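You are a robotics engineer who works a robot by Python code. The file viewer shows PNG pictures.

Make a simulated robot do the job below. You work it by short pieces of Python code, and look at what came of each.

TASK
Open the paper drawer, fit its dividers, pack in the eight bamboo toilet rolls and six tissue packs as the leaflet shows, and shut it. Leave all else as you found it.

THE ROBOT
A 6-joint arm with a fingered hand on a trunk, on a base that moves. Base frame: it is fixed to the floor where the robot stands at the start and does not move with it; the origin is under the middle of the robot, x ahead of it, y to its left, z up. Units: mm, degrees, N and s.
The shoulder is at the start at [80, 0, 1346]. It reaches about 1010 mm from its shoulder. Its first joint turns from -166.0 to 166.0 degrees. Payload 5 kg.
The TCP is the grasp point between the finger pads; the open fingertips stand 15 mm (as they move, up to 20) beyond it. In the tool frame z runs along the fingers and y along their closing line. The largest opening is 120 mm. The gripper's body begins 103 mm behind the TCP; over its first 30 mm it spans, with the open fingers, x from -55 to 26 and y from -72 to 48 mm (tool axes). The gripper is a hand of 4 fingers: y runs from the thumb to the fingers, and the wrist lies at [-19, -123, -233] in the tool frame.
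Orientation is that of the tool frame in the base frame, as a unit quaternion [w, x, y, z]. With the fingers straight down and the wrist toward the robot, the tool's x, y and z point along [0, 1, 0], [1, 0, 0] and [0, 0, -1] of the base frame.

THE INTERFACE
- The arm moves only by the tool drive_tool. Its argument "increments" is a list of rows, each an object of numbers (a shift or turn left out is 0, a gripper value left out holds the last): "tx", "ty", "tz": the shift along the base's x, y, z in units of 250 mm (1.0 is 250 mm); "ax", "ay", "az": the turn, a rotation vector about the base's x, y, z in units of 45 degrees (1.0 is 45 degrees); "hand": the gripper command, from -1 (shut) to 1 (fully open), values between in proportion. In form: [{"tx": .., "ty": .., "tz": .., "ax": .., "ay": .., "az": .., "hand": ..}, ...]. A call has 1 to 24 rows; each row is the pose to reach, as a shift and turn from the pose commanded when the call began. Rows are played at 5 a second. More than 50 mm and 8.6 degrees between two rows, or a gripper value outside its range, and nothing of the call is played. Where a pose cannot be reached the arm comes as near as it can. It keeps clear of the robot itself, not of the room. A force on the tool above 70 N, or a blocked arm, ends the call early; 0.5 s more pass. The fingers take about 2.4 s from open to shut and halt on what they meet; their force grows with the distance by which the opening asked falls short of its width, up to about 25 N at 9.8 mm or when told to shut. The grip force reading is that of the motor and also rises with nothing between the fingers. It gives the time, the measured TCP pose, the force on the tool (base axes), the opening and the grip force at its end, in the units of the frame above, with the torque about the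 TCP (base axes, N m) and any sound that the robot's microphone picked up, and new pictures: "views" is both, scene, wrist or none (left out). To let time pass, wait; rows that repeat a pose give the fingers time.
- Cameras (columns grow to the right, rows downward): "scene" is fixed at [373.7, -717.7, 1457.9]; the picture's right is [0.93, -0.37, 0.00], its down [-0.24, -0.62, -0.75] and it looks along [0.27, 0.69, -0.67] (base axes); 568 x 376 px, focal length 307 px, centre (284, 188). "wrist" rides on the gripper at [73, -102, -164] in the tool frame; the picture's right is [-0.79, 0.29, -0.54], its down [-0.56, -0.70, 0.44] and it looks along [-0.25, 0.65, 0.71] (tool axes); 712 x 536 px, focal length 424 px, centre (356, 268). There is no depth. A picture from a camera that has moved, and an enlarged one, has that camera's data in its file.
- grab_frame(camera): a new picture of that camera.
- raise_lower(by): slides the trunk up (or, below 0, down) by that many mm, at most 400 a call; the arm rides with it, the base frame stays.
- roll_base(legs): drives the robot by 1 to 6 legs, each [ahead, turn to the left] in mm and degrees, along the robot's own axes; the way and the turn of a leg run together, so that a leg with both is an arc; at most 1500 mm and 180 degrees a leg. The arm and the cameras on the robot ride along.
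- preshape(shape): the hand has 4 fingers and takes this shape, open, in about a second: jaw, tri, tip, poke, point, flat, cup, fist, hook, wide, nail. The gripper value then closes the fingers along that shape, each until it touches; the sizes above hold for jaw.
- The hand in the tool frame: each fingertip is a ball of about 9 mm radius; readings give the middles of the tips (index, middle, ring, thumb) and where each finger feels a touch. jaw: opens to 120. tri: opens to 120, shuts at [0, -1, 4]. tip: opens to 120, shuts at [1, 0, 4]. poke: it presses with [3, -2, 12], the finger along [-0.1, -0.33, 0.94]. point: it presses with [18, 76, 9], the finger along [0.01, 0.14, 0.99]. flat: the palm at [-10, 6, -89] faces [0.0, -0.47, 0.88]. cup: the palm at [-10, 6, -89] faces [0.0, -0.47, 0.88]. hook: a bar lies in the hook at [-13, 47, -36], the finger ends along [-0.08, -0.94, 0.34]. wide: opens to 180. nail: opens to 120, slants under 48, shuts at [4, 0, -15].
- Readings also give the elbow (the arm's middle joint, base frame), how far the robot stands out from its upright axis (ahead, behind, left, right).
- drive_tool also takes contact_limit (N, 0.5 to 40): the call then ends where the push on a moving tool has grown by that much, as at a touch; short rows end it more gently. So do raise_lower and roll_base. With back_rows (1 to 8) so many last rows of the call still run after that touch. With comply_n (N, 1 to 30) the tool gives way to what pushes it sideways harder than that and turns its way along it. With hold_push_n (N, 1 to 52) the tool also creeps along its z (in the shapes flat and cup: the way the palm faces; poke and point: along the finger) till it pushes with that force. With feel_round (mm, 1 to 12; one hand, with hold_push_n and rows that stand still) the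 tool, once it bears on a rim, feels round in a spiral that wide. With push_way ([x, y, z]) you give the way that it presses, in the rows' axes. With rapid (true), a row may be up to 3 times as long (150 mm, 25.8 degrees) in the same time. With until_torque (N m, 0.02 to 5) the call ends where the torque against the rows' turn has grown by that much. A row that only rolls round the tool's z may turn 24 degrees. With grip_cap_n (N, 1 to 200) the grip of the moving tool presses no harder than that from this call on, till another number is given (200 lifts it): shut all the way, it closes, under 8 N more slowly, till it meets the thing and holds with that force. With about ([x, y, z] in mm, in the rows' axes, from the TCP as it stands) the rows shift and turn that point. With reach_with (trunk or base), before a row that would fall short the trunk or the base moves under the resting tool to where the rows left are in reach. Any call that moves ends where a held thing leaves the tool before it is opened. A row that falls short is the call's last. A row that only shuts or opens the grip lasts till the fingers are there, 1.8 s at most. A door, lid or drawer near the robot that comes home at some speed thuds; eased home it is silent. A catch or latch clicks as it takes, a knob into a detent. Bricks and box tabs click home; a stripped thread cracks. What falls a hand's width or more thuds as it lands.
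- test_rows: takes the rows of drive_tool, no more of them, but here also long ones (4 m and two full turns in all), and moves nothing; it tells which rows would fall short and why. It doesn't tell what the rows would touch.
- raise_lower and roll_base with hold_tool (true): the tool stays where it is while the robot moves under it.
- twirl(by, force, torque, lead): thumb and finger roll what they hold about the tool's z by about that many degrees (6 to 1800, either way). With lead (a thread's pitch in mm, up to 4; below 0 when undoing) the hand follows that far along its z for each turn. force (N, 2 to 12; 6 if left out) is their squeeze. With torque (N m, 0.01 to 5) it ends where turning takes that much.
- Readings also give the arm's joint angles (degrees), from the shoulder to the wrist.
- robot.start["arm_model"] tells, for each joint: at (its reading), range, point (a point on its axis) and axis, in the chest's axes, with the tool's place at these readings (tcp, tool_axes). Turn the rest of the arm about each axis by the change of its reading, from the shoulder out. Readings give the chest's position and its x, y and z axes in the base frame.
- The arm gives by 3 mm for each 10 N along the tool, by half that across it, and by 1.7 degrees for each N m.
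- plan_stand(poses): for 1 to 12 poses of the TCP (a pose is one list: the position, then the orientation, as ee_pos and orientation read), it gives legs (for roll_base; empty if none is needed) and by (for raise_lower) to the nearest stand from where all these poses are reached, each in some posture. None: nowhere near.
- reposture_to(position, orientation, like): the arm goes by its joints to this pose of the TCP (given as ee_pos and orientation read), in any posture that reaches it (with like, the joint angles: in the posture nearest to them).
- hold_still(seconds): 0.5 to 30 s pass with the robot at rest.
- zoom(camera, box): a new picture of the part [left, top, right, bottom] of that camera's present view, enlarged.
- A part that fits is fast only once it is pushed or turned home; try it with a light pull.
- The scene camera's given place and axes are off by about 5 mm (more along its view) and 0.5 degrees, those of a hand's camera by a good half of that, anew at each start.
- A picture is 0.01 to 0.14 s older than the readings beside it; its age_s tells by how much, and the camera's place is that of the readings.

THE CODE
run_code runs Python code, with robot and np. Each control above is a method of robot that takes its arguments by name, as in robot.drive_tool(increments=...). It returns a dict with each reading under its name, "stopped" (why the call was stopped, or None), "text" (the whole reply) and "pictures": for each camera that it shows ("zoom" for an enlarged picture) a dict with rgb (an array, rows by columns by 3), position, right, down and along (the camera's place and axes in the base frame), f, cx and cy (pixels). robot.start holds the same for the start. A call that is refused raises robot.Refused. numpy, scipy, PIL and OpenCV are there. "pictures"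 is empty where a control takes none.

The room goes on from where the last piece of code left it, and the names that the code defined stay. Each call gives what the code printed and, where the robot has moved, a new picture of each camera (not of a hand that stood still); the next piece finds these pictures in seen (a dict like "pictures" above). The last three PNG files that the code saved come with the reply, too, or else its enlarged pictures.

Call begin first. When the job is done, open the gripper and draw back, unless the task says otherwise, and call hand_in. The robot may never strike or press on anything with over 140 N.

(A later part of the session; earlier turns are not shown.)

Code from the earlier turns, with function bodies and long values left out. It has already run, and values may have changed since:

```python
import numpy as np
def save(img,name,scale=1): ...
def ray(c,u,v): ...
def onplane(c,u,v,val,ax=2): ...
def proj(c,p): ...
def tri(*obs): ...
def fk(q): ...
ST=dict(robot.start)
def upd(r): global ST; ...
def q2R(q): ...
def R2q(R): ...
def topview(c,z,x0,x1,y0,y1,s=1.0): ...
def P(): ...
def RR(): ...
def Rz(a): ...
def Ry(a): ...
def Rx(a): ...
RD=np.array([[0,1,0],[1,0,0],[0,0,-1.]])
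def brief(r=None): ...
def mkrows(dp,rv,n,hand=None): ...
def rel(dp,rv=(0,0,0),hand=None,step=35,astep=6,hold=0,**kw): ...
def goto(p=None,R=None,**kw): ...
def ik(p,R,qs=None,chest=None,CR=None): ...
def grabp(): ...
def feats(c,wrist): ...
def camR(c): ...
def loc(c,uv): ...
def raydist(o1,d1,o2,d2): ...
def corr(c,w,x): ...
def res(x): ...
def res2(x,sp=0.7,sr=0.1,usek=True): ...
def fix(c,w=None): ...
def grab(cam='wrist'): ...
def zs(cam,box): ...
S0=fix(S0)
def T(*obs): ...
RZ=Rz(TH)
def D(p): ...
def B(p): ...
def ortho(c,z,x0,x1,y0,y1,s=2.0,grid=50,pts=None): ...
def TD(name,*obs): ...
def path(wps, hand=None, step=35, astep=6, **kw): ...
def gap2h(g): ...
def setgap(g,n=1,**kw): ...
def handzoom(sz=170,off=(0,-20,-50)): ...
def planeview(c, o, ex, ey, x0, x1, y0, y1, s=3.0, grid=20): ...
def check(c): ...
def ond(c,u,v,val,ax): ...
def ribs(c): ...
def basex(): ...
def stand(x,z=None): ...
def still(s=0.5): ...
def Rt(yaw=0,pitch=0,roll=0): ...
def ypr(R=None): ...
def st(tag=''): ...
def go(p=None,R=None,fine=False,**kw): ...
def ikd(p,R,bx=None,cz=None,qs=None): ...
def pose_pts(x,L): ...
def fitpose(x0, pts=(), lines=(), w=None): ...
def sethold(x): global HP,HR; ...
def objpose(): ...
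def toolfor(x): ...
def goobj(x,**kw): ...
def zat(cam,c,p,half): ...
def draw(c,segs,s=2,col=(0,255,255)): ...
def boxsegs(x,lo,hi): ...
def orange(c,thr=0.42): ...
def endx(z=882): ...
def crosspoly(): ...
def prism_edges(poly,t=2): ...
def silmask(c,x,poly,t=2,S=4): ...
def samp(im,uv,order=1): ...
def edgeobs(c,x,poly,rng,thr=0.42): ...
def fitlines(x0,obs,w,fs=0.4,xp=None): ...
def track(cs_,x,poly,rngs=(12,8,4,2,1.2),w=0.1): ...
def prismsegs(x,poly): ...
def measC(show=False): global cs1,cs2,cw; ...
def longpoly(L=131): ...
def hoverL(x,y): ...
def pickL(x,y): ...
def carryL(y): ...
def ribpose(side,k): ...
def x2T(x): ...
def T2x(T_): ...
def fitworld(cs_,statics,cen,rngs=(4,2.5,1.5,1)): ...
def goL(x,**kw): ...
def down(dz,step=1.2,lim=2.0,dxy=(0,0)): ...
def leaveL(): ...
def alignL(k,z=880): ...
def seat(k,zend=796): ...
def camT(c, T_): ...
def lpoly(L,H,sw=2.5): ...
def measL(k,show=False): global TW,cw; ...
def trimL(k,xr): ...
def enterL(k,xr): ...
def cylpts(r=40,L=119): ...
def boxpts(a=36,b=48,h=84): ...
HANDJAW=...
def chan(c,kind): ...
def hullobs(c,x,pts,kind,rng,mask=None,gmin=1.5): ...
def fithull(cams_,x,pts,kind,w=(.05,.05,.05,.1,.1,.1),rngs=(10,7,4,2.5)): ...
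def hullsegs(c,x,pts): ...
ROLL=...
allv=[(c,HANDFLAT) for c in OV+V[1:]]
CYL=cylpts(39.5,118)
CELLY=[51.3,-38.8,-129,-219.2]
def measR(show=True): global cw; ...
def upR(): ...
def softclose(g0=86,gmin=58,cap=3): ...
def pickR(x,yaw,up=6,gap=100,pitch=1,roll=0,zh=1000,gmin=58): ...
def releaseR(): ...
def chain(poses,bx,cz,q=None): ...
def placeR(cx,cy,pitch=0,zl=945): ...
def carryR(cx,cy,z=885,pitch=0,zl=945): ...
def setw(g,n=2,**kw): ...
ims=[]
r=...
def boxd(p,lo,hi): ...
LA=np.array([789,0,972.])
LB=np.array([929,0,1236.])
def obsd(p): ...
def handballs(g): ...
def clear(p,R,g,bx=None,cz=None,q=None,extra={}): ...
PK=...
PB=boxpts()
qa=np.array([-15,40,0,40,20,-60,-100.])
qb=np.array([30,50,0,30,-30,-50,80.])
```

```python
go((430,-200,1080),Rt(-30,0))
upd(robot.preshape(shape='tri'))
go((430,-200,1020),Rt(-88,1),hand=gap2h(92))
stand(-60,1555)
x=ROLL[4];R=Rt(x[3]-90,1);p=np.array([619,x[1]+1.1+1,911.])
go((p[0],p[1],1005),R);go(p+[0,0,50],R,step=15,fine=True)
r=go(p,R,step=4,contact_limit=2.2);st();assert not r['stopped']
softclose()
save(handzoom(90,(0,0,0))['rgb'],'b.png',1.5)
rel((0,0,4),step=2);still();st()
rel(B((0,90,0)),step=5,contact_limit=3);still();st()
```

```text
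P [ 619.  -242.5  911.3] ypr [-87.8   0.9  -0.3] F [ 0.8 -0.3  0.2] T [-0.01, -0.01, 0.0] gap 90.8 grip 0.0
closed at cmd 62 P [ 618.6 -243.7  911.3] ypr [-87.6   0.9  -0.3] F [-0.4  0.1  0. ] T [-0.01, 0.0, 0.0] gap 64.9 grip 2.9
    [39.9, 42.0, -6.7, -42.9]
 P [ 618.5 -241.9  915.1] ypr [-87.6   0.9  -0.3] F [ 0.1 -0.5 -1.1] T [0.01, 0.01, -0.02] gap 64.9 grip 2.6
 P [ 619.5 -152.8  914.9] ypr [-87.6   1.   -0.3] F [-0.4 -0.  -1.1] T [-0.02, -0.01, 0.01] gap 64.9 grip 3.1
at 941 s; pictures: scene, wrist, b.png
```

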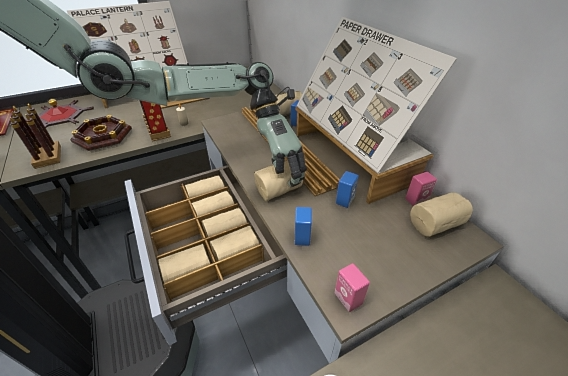

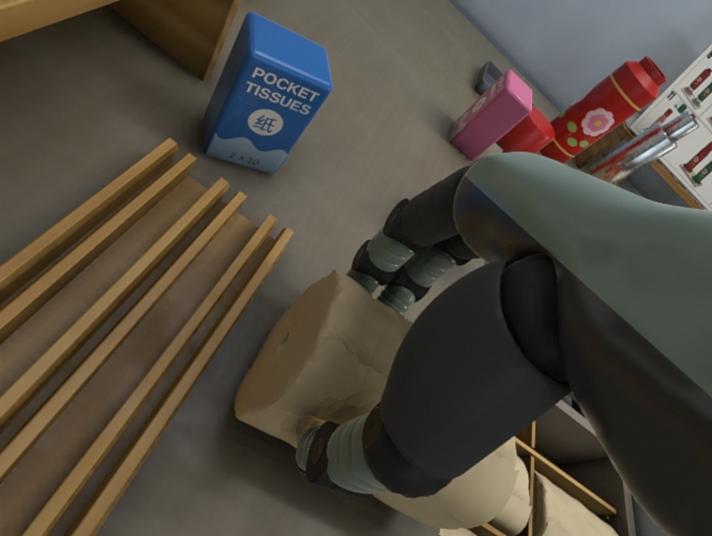

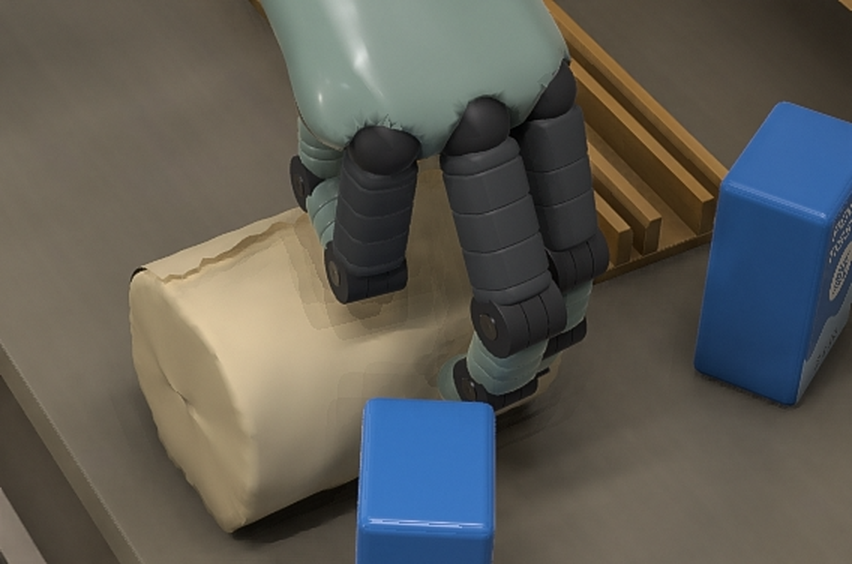

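```python
rel((0,0,-4.5),step=1.5);still();st()
rows=[{'hand':gap2h(g)} for g in (66,72,78,86,94,100,100)];upd(robot.drive_tool(increments=rows))
rel((0,0,70),step=12)
def locR(x0,views):
    cs_=[]
    for p,R in views:
        go(p,R);still();cs_.append((grab(),HANDJAW))
    cs_.append((camT(zat('scene',S0,x0[:3],32),np.eye(4)),None))
    x,n,e=fithull(cs_,x0,CYL,'roll',w=(.05,.05,.5,.1,50,50));print(x,n,e)
    ims=[draw(c,hullsegs(c,x,CYL),1) for c,_ in cs_];save(np.hstack(ims[:2]),'a.png');return x
x=locR(np.array([589,-154,899,2,0,0.]),[((510,-140,1010),Rt(-88,1)),((540,-230,1020),Rt(0,-10))])
ROLL[4]=x
go((540,-160,1010),Rt(-60,1))
print(pickR(x,x[3]-90,up=7,zh=990))
```

```text
P [ 617.8 -153.1  911. ] ypr [-87.6   0.9  -0.3] F [ 0.4 -0.3 -0.2] T [-0.01, -0.01, -0.02] gap 64.9 grip 2.7
[ 592.8 -154.6  898.     2.3   -0.    -0. ] 188 0.55
 P [ 592.  -152.9  911.8] ypr [-87.8   0.6   0.3] F [-0.5 -0.1 -0.6] T [0.01, -0.0, -0.02] gap 99.4 grip 0.1
closed at cmd 62 P [ 592.5 -153.3  912.1] ypr [-87.8   0.6   0.3] F [-0.4  0.2  0.2] T [-0.03, 0.02, -0.02] gap 64.9 grip 2.8
    [39.3, 41.7, -7.2, -42.0]
lifted P [ 590.2 -151.8  922.3] ypr [-87.8   0.6   0.3] F [-0.  -0.  -1.1] T [-0.01, 0.01, 0.01] gap 65.1 grip 3.6
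True
at 976 s; pictures: scene, wrist, a.png
```

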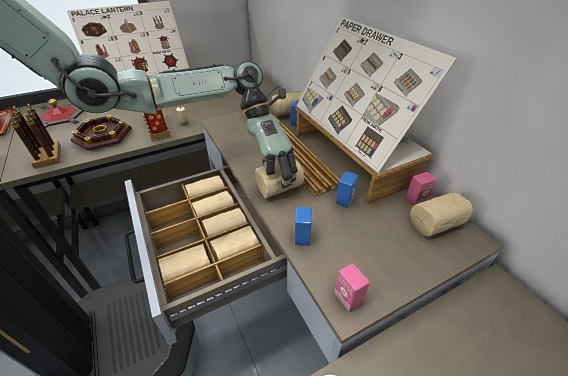

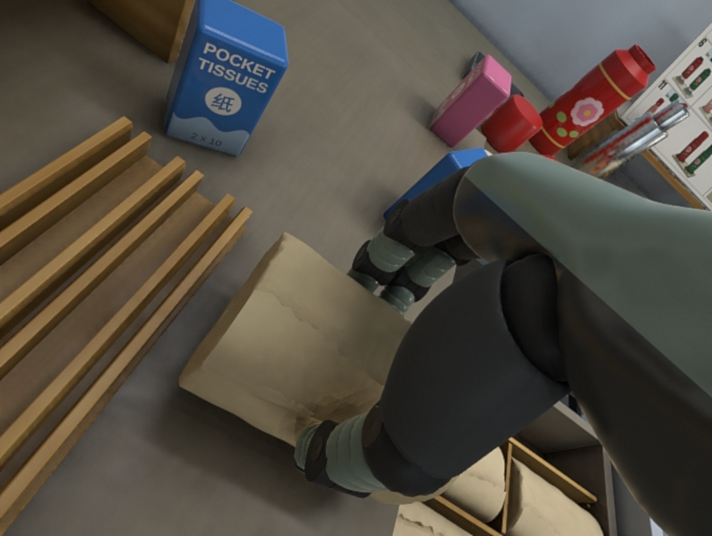

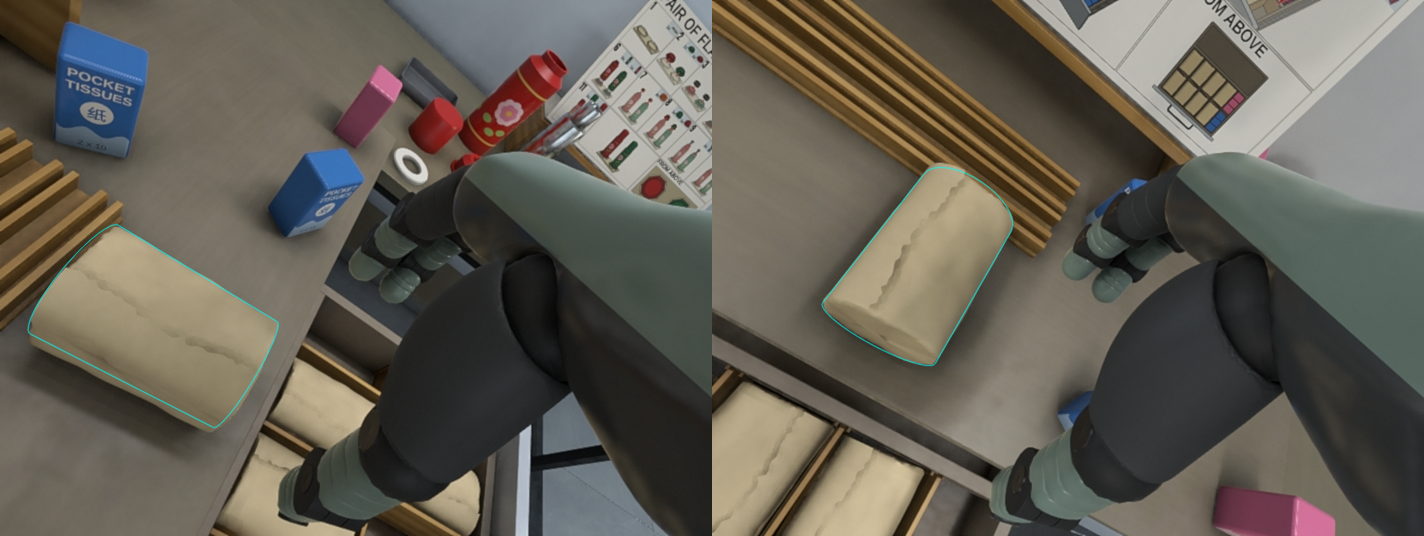

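```python
placeR(284.5,CELLY[2])
```

```text
P [ 285.9 -130.2  871. ] ypr [-90.1   0.5   0.2] F [-0.5 -0.1 -1.2] T [0.01, 0.02, 0.02] gap 64.8 grip 3.4
 P [ 283.4 -128.4  812.5] ypr [-90.1   0.5   0.1] F [-0.4  0.2 -0.5] T [0.06, 0.0, 0.0] gap 64.8 grip 2.8
at 993 s; pictures: scene, wrist, b.png
```

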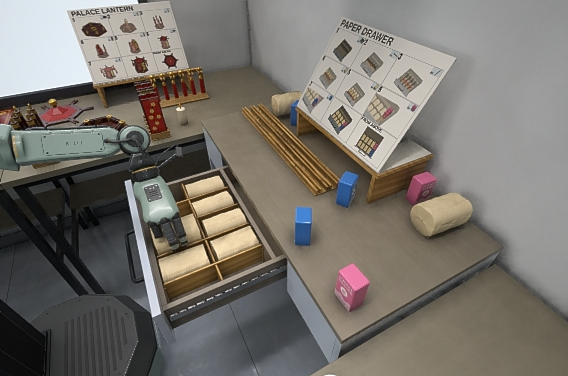

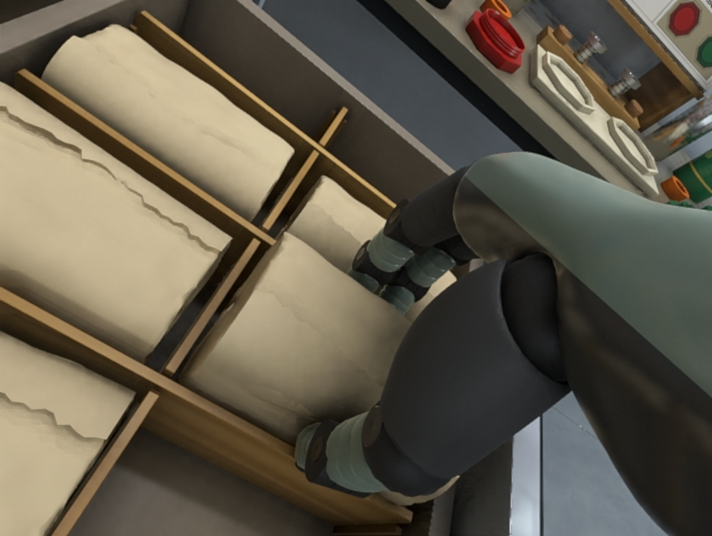

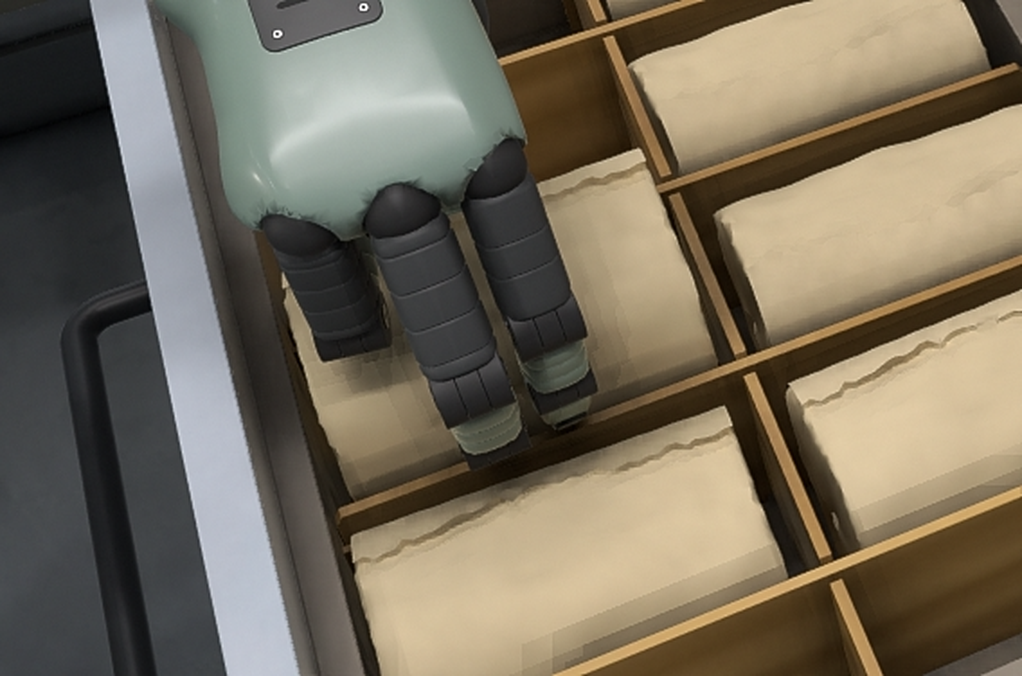

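```python
releaseR()
go((300,-200,960),Rt(-90,0),hand=gap2h(96))
go((330,-420,1050),Rt(-90,0,10))
upd(robot.preshape(shape='jaw'));setgap(96,2)
stand(150);st()
R7=Rt(-95.5,-15,15)
for p,R,cz in [((700,-430,1050),Rt(-90,0,10),1400),((780,-455,1030),R7,1400),((898,-460,1000),R7,1400),((898,-460,910),R7,1400)]: clear(p,R,96,None,cz,None,{'pR':PK['pR']})
```

```text
P [ 283.4 -127.8  811.8] ypr [-90.1   0.5   0.1] F [ 0.   0.1 -0.4] T [-0.0, -0.01, -0.01] gap 92.3 grip 0.1
 P [ 283.5 -127.9  811.9] ypr [-90.1   0.5   0.1] F [0. 0. 0.] T [-0.0, -0.01, -0.02] gap 92.3 grip 0.1
 P [ 282.5 -126.6  881.9] ypr [-90.1   0.5   0.1] F [ 0.   1.1 -0.1] T [0.01, -0.01, -0.02] gap 92.5 grip 0.1
 P [ 691.7 -414.3 1049.7] ypr [-89.4   0.1   9.6] F [0.1 0.1 0.3] T [0.0, 0.04, 0.02] gap 97.7 grip 0.0
[ 700 -430 1050] [-90.  -0.  10.] [  37.9   31.     0.   102.4  -23.8 -101.3   44.8] 0.0 {}
[ 780 -455 1030] [-95.5 -15.   15. ] [ 40.   43.3   0.   78.2 -11.8 -98.2  59. ] 0.0 {}
[ 898 -460 1000] [-95.5 -15.   15. ] [ 34.4  60.6   0.   37.7 -14.2 -76.8  69.4] 0.0 {'leaf': (54, 'cam'), 'wall': (26, 'cam')}
[ 898 -460  910] [-95.5 -15.   15. ] [ 34.4  65.5   0.   11.9 -16.8 -55.9  75.6] 4.0 {'leaf': (25, 'wrist'), 'wall': (26, 'cam'), 'pR': (15, 'thumb')}
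at 1010 s; pictures: scene, wrist
```

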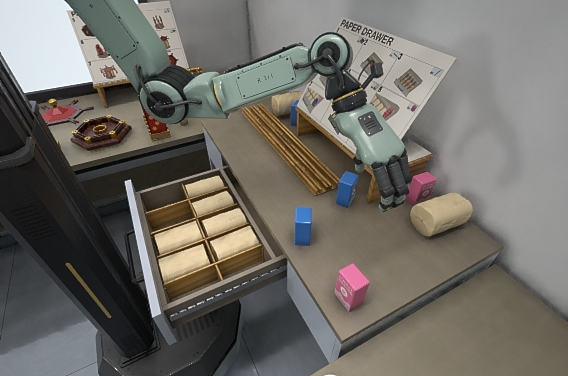

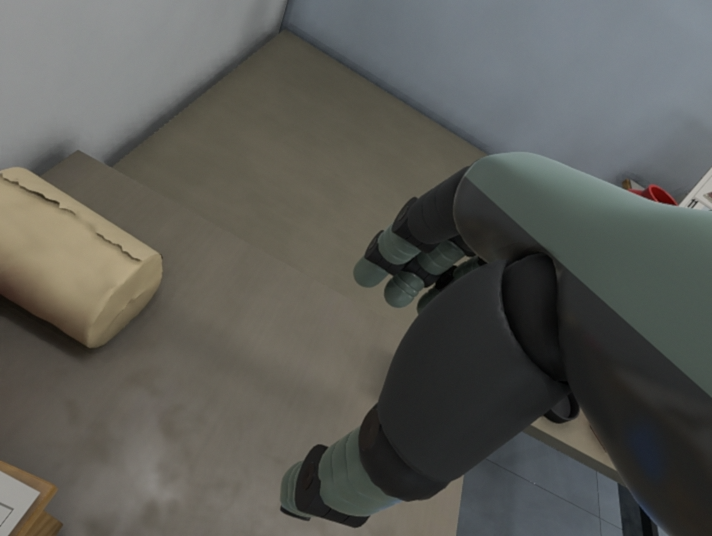

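```python
st('now')
print(PK, ROLL)
```

```text
now P [ 691.7 -414.3 1049.7] ypr [-89.4   0.1   9.6] F [0.1 0.1 0.3] T [0.0, 0.04, 0.02] gap 97.7 grip 0.0
{'bF': array([ 560.4, -320.8,  905.3,  -25.4,   -0. ,   -0. ]), 'pF': array([ 565.8, -525.6,  903.6,    3.2,    0. ,    0. ]), 'bM': array([ 731.6, -267.1,  896.6,  -49.4,    0. ,   -0. ]), 'pR': array([ 916.1, -362.4,  903.3,   87.6,   -0. ,   -0. ]), 'pL': array([922. , 149.6, 902.3,  74. ,   0. ,  -0. ]), 'bL': array([830.9, 161.8, 903.3, -55.7,   0. ,  -0. ])} {1: array([591.4, 220.4, 898.7,   4.2,  -0. ,   0. ]), 2: array([584.1,  45.5, 900.3,  94.7,  -0. ,   0. ]), 3: array([ 601.3, -104.6,  904.6,   86.9,    0. ,   -0. ]), 4: array([ 592.8, -154.6,  898. ,    2.3,   -0. ,   -0. ]), 5: array([ 674.2, -376. ,  896.4,    1.7,   -0. ,    0. ]), 6: array([ 724.6, -517.8,  900.4,   10.8,   -0. ,    0. ]), 7: array([ 893.2, -460.3,  902. ,   -5.5,   -0. ,   -0. ]), 8: array([845.3, 256.9, 895.2,  -5.5,  -0. ,  -0. ])}
at 1010 s; pictures: none, as the robot has not moved
```

```python
r=upd(robot.raise_lower(by=float(1372-ST['chest position'][2]),hold_tool=True));st();print(ST['chest position'],D(ST['elbow']),basex())
go((780,-455,1030),R7,hand=gap2h(96));st()
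print(ST['joint angles'],D(ST['elbow']))
c=grab();save(draw(c,hullsegs(c,ROLL[7],CYL),1),'a.png')
```

```text
 P [ 691.2 -414.4 1050.3] ypr [-89.4   0.1   9.6] F [-0.5 -0.6  0.1] T [-0.02, -0.03, 0.01] gap 97.7 grip 0.0
[145.9, 18.8, 1373.8] [ 426.6 -141.3 1050.3] 151.4718064888198
 P [ 779.  -455.  1028.1] ypr [-95.8 -15.4  14.9] F [ 0.6 -0.2  0. ] T [-0.01, -0.01, 0.0] gap 97.7 grip 0.3
[40.1, 45.2, 0.0, 79.1, -11.8, -101.5, 58.5] [ 473.  -196.5 1112.8]
at 1014 s; pictures: scene, wrist, a.png
```

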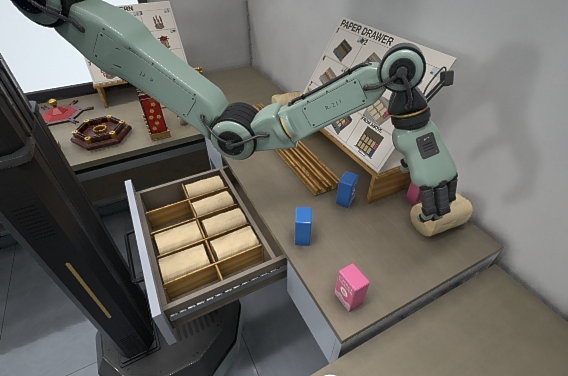

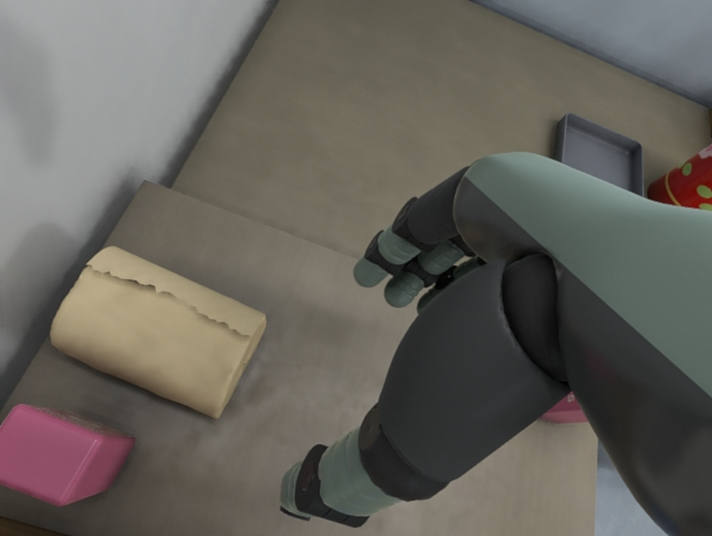

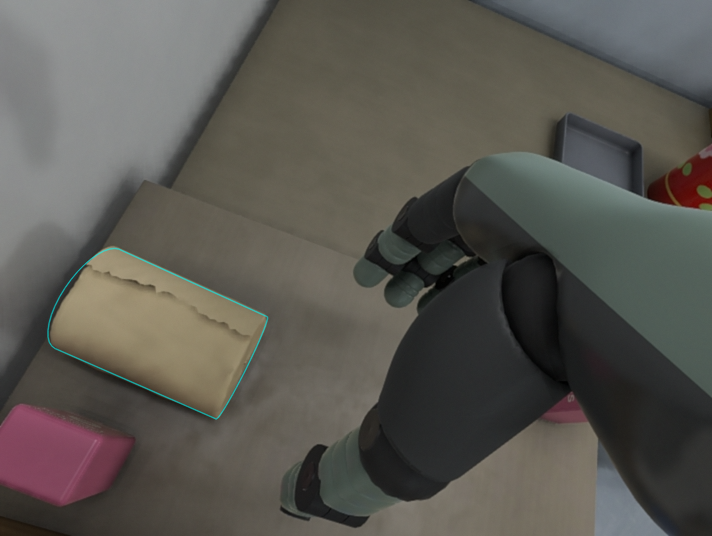

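```python
go((870,-460,1010),R7,step=20);go((886,-461,960),R7,step=12,fine=True);st()
c=grab();save(draw(c,hullsegs(c,ROLL[7],CYL),1),'a.png')
save(handzoom(150)['rgb'],'b.png',1.5)
for z in (960,930,910): clear((895-(z-910)*0.18,-460,z),R7,96,basex(),ST['chest position'][2],ST['joint angles'],extra={'pR':PK['pR']})
```

```text
P [ 887.9 -461.9  960.6] ypr [-95.9 -14.8  15.2] F [ 0.2 -0.   0.5] T [0.02, 0.01, -0.01] gap 97.7 grip 0.1
[ 886. -460.  960.] [-95.5 -15.   15. ] [ 34.8  57.2   0.   42.4 -14.  -78.   68.5] 0.0 {'leaf': (50, 'wrist'), 'wall': (38, 'cam'), 'pR': (28, 'thumb')}
[ 891. -460.  930.] [-95.5 -15.   15. ] [ 34.6  58.7   0.   34.4 -14.6 -71.7  70.5] 0.0 {'leaf': (36, 'wrist'), 'wall': (33, 'cam'), 'pR': (16, 'thumb')}
[ 895. -460.  910.] [-95.5 -15.   15. ] [ 34.4  61.    0.   26.2 -15.2 -66.   72.2] 0.0 {'leaf': (27, 'wrist'), 'wall': (29, 'cam'), 'pR': (15, 'thumb')}
at 1019 s; pictures: scene, wrist, a.png, b.png
```

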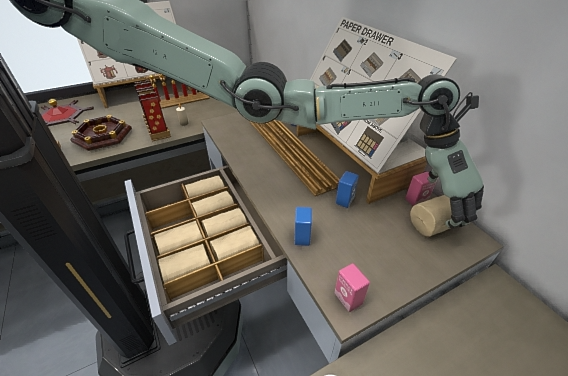

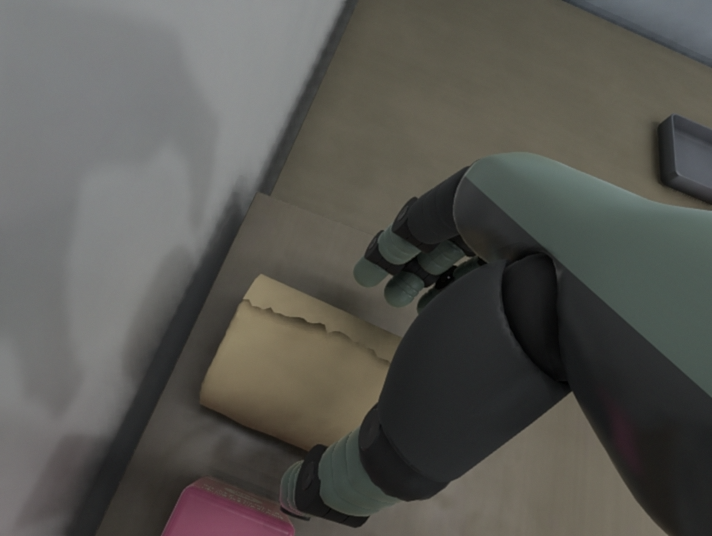

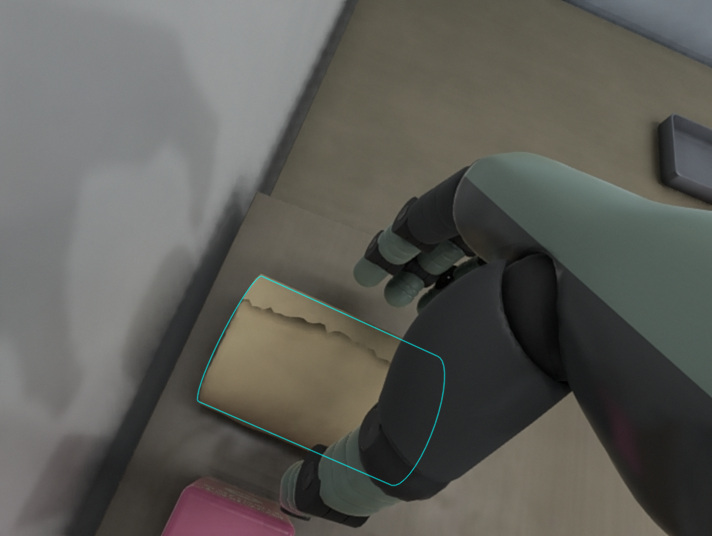

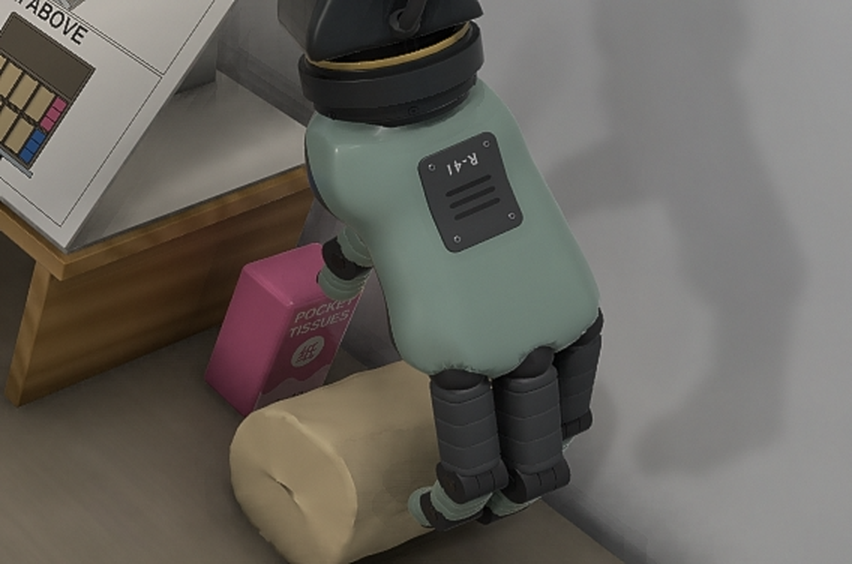

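```python
r=go((894,-460.5,910),R7,step=4,contact_limit=2.2);still();st()
assert not r['stopped']
save(handzoom(150)['rgb'],'b.png',1.5)
softclose()
save(handzoom(150)['rgb'],'c.png',1.5)
```

```text
P [ 894.1 -460.1  909.4] ypr [-95.3 -15.   15.2] F [ 0.1 -0.2  0. ] T [0.03, -0.0, -0.01] gap 97.7 grip 0.0
closed at cmd 62 P [ 895.  -461.6  909.1] ypr [-95.2 -15.   15.3] F [-0.   0.   0.2] T [0.03, -0.0, -0.01] gap 65.5 grip 3.0
    [42.1, 40.5, 38.4, -43.4]
at 1034 s; pictures: scene, wrist, b.png, c.png
```

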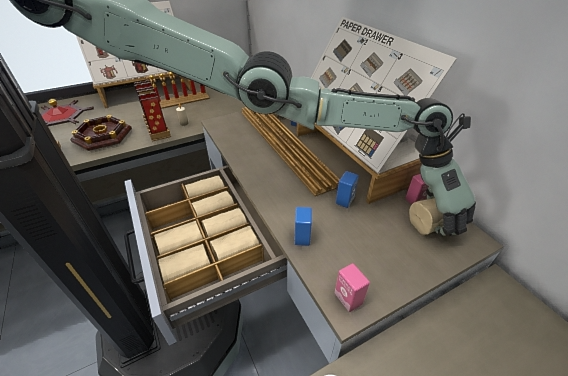

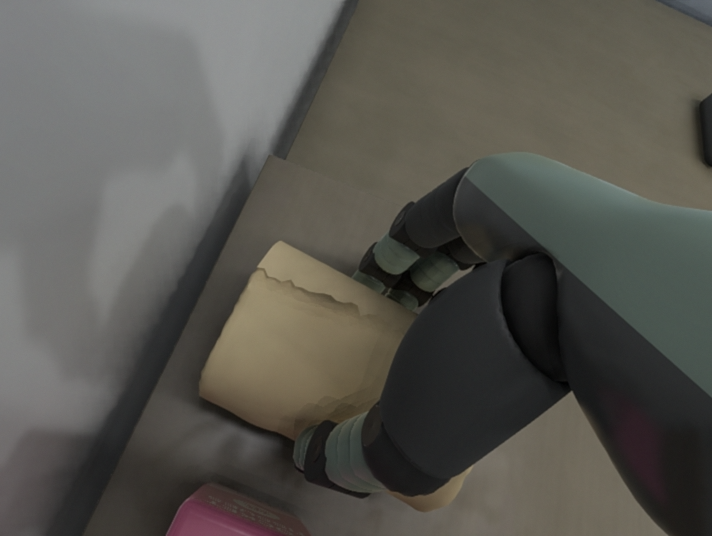

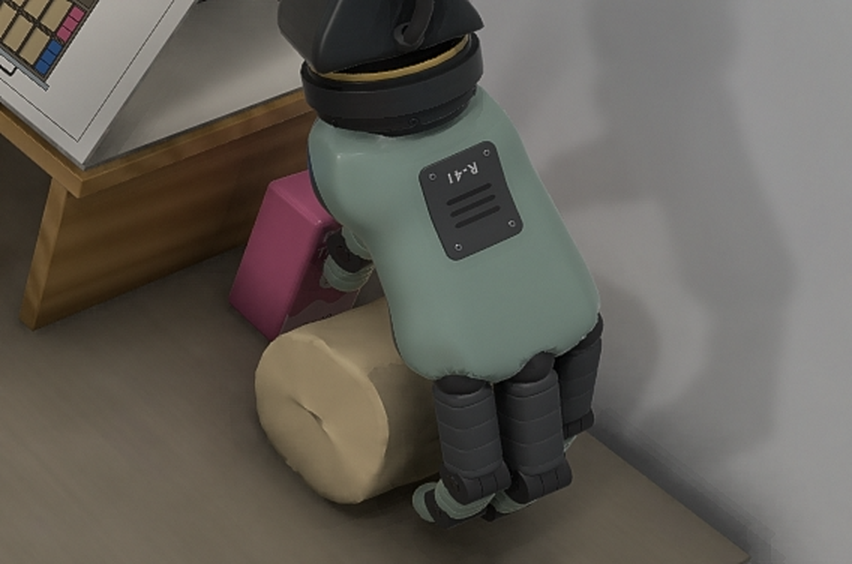

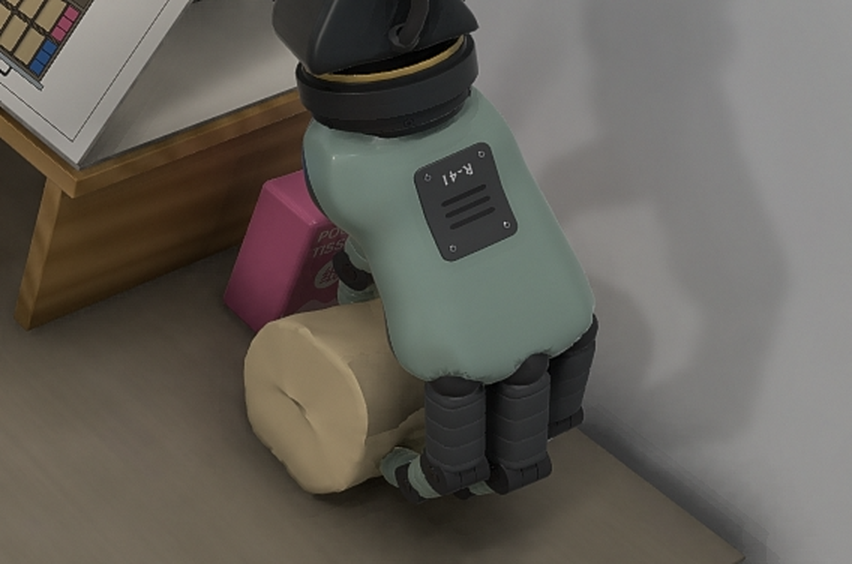

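```python
rel((0,0,12),step=2);still(2);st('lifted')
assert D(ST['mean force'])[2]<-0.8
go((790,-450,935),R7,step=8);still(1);st()
cs_=[(grab(),HANDJAW),(camT(zat('scene',S0,(790,-450,920),36),np.eye(4)),None)]
x,n,e=fithull(cs_,np.array([790,-450,924,-12,0,0.]),CYL,'roll',w=(.05,.05,.05,.1,.1,50));print(x,n,e)
ims=[draw(c,hullsegs(c,x,CYL),1) for c,_ in cs_];save(ims[0],'a.png');save(ims[1],'b.png',1.5)
```

```text
lifted P [ 893.8 -460.1  921. ] ypr [-95.2 -15.   15.3] F [-0.1 -0.3 -1.1] T [-0.04, -0.02, 0.03] gap 63.2 grip 2.5
 P [ 791.  -450.   936.6] ypr [-95.4 -15.   14.8] F [-0.4 -0.1 -1.4] T [-0.04, 0.0, -0.01] gap 63.0 grip 2.6
[ 787.9 -447.2  930.1   -5.9   -1.     0. ] 71 0.48
at 1042 s; pictures: scene, wrist, a.png, b.png
```

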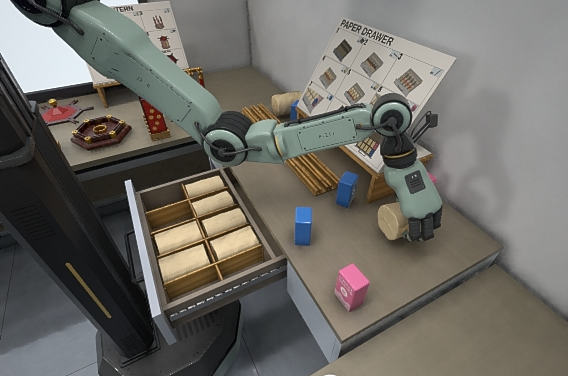

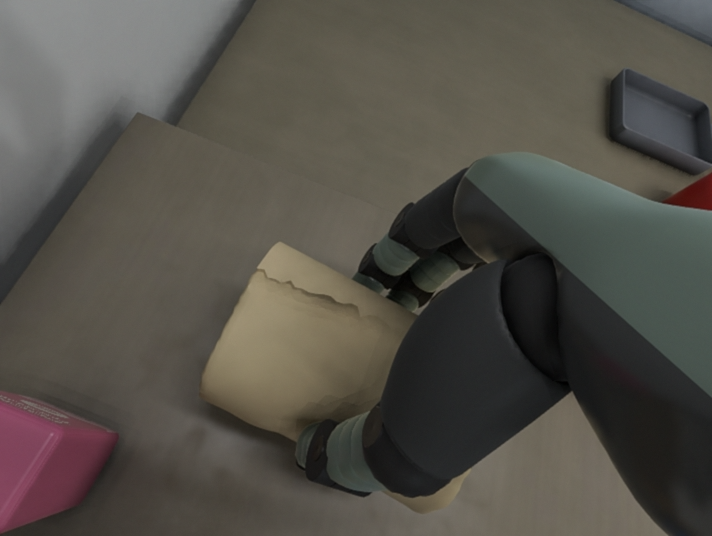

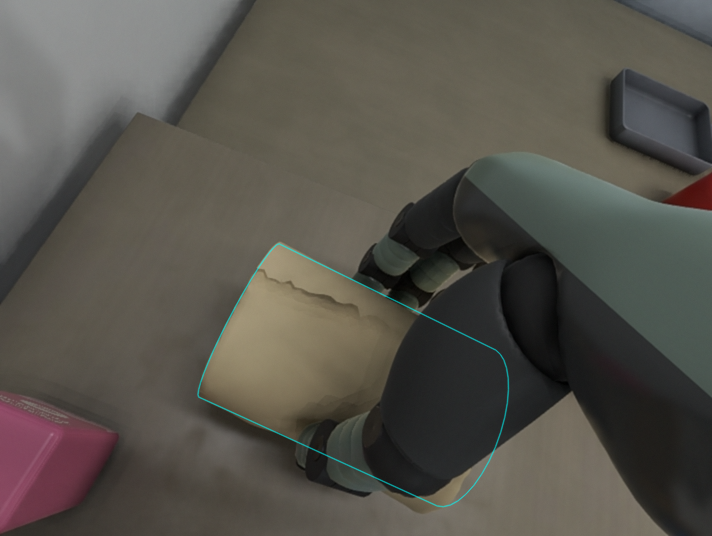

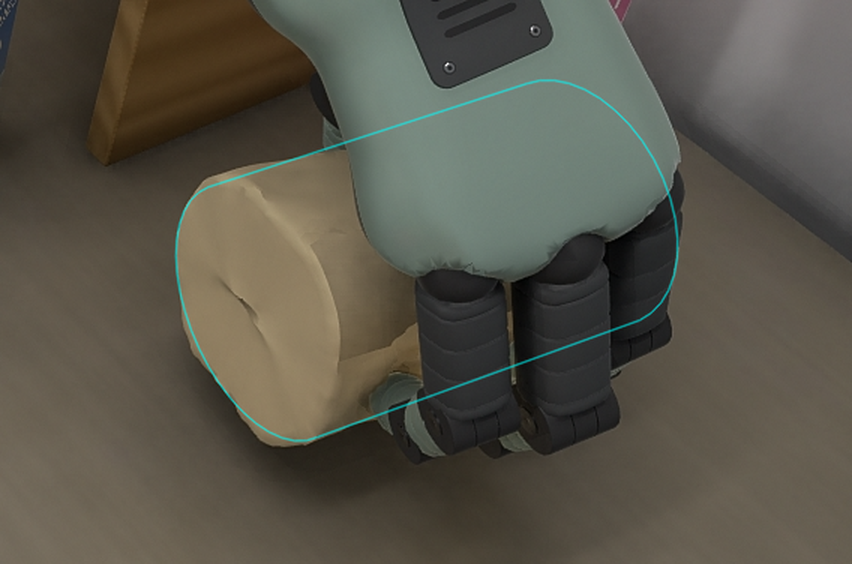

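```python
go((705,-440,925),R7,step=10)
r=go((705,-440,906),R7,step=2,contact_limit=1.3);still();st()
g0=ST['finger_gap']
r=upd(robot.drive_tool(increments=[{'hand':gap2h(g)} for g in list(np.arange(g0-2,98,3.2))+[98,98]]));still(1.5);st()
r=rel((0,0,100),step=10,contact_limit=3);st()
save(zat('scene',S0,(705,-440,900),40)['rgb'],'b.png',1.5)
```

```text
!! P [ 703.5 -440.2  907.8] ypr [-95.4 -15.   14.8] F [ 0.2 -0.   0. ] T [0.03, 0.01, 0.01] gap 63.0 grip 2.9 | stopped in row 10: the force on the tool changed by as much as was asked; the commanded pose now lies on the row's line, as far along as the tool got
 P [ 703.5 -440.2  907.8] ypr [-95.4 -15.   14.8] F [0.4 0.3 0.2] T [0.0, 0.0, 0.0] gap 63.0 grip 2.5
 P [ 703.5 -440.2  907.7] ypr [-95.4 -15.   14.8] F [-0.1 -0.  -0.1] T [0.03, -0.01, -0.01] gap 98.5 grip 0.2
 P [ 704.4 -440.3 1008.1] ypr [-95.4 -15.   14.8] F [ 0.5 -0.2  0.6] T [0.02, -0.0, 0.0] gap 98.5 grip 0.0
at 1057 s; pictures: scene, wrist, b.png
```

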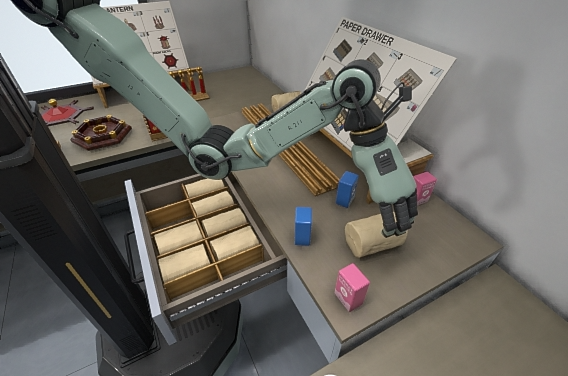

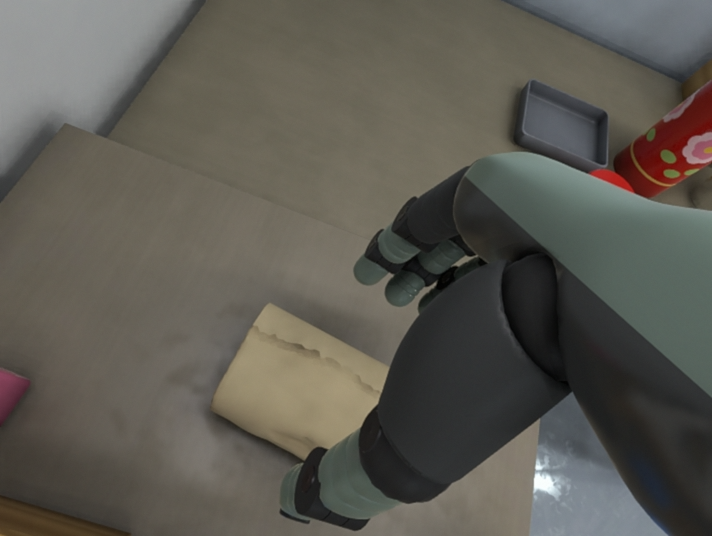

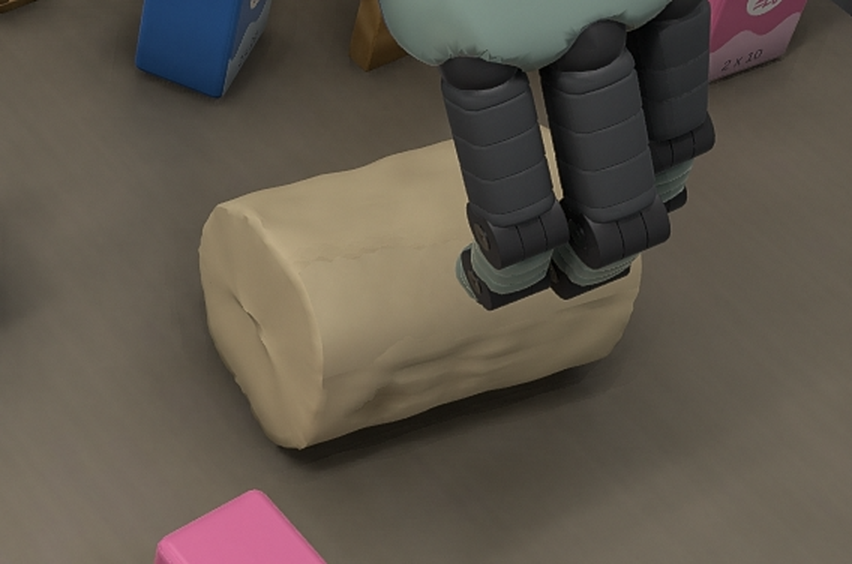

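```python
go((660,-440,1030),Rt(-92,1,0),step=20)
upd(robot.raise_lower(by=float(1500-ST['chest position'][2]),hold_tool=True))
upd(robot.roll_base(legs=[[-110,0]],hold_tool=True));st();print(basex())
upd(robot.preshape(shape='tri'));setgap(100,2)
x=locR(np.array([703,-440,898,-6,0,0.]),[((620,-440,1015),Rt(-92,1)),((650,-510,1030),Rt(-40,-10))])
save(zat('scene',S0,(705,-440,900),40)['rgb'],'b.png',1.5)
```

```text
P [ 661.  -438.5 1030. ] ypr [-92.2   0.9   0.3] F [ 0.2  0.6 -0.2] T [-0.03, 0.01, -0.01] gap 98.5 grip 0.1
36.87399122300053
[ 703.7 -435.5  902.4   -9.1   -0.     0. ] 201 0.53
at 1071 s; pictures: scene, wrist, a.png, b.png
```

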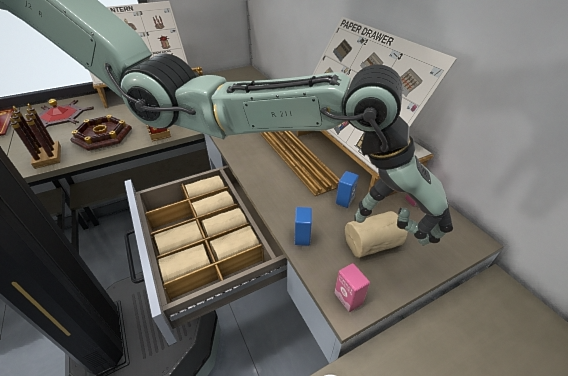

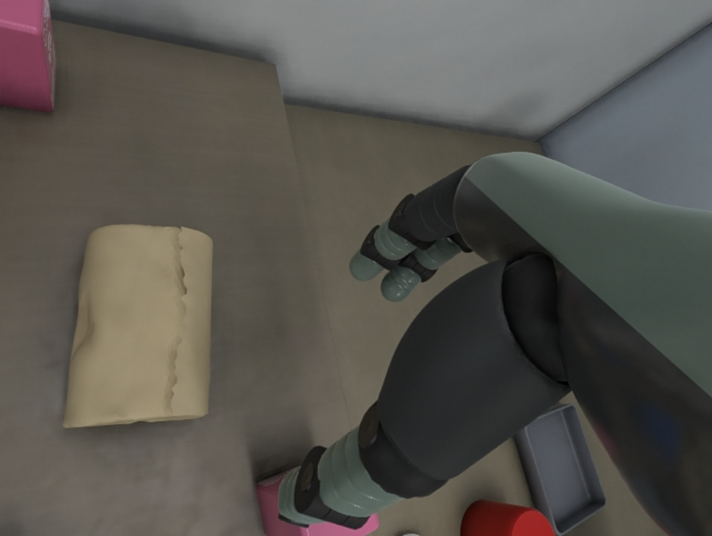

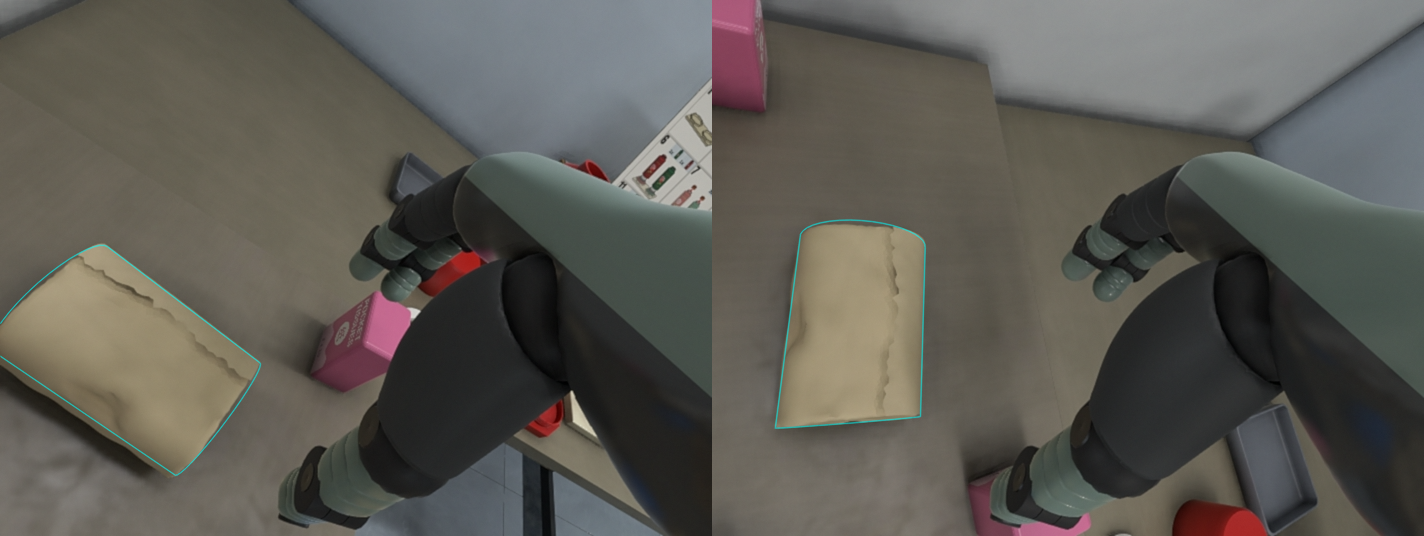

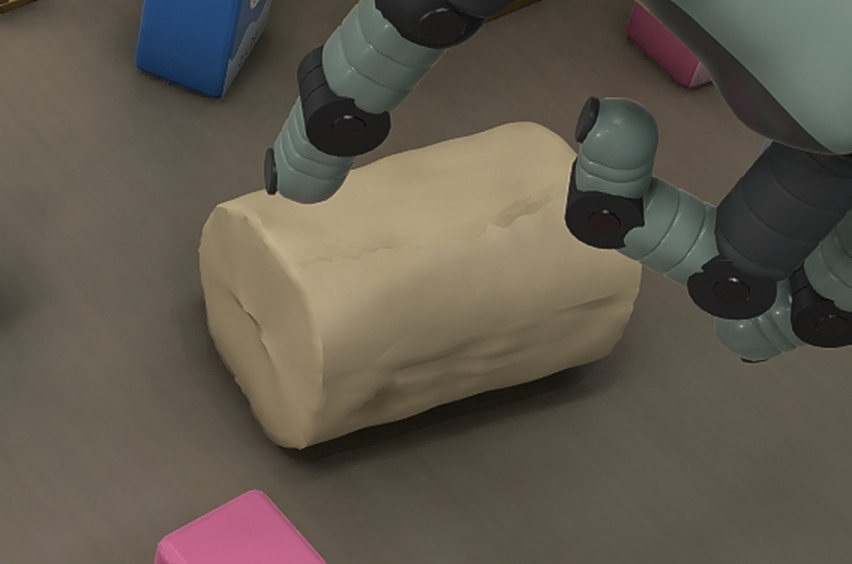

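```python
softclose.__defaults__=(86,58,2.6)
x[1]=-435
ok=pickR(x,x[3]-90,up=7,gmin=54);print(ok)
save(handzoom(120)['rgb'],'c.png',1.5)
```

```text
P [ 701.2 -432.6  910.8] ypr [-99.3   1.2  -0.2] F [ 0.2 -0.6 -0.6] T [0.02, -0.0, 0.0] gap 102.2 grip 0.0
closed at cmd 62 P [ 701.3 -432.8  910.9] ypr [-99.4   1.3  -0.1] F [ 0.1 -0.5  0.3] T [0.03, -0.0, -0.02] gap 65.7 grip 2.8
    [40.8, 42.7, -7.5, -43.0]
lifted P [ 703.  -433.7  918.2] ypr [-99.4   1.1  -0.1] F [-0.1 -0.  -1.2] T [0.01, 0.04, 0.0] gap 64.3 grip 2.3
True
at 1094 s; pictures: scene, wrist, c.png
```

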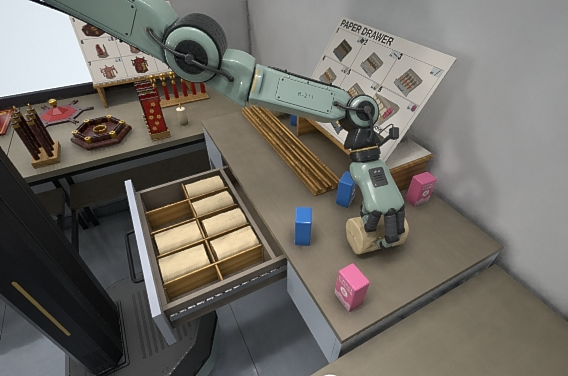

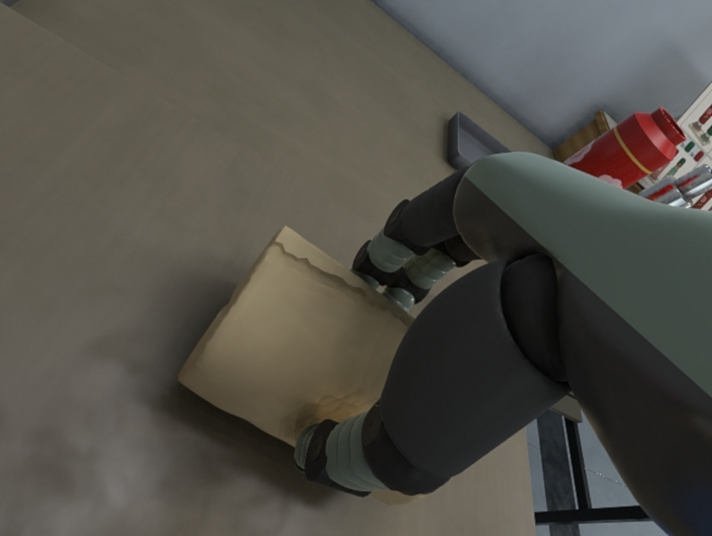

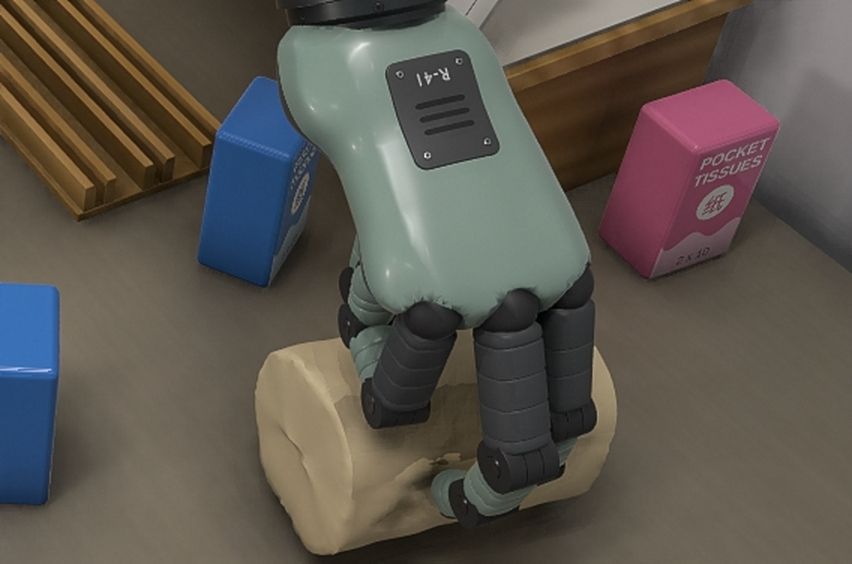

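```python
placeR(285,CELLY[1],0,1018)
```

```text
P [281.2 -40.6 869.2] ypr [-90.3   1.4   0.2] F [-0.3 -0.2 -1.1] T [0.02, 0.04, 0.01] gap 62.3 grip 0.9
Traceback (most recent call last):
  File "code110", line 1, in <module>
    placeR(285,CELLY[1],0,1018)
    ~~~~~~^^^^^^^^^^^^^^^^^^^^^
  File "code90", line 11, in placeR
    assert ST['grip_force']>1.5 and D(ST['mean force'])[2]<-0.7
           ^^^^^^^^^^^^^^^^^^^^^^^^^^^^^^^^^^^^^^^^^^^^^^^^^^^^
AssertionError
at 1111 s; pictures: scene, wrist
```

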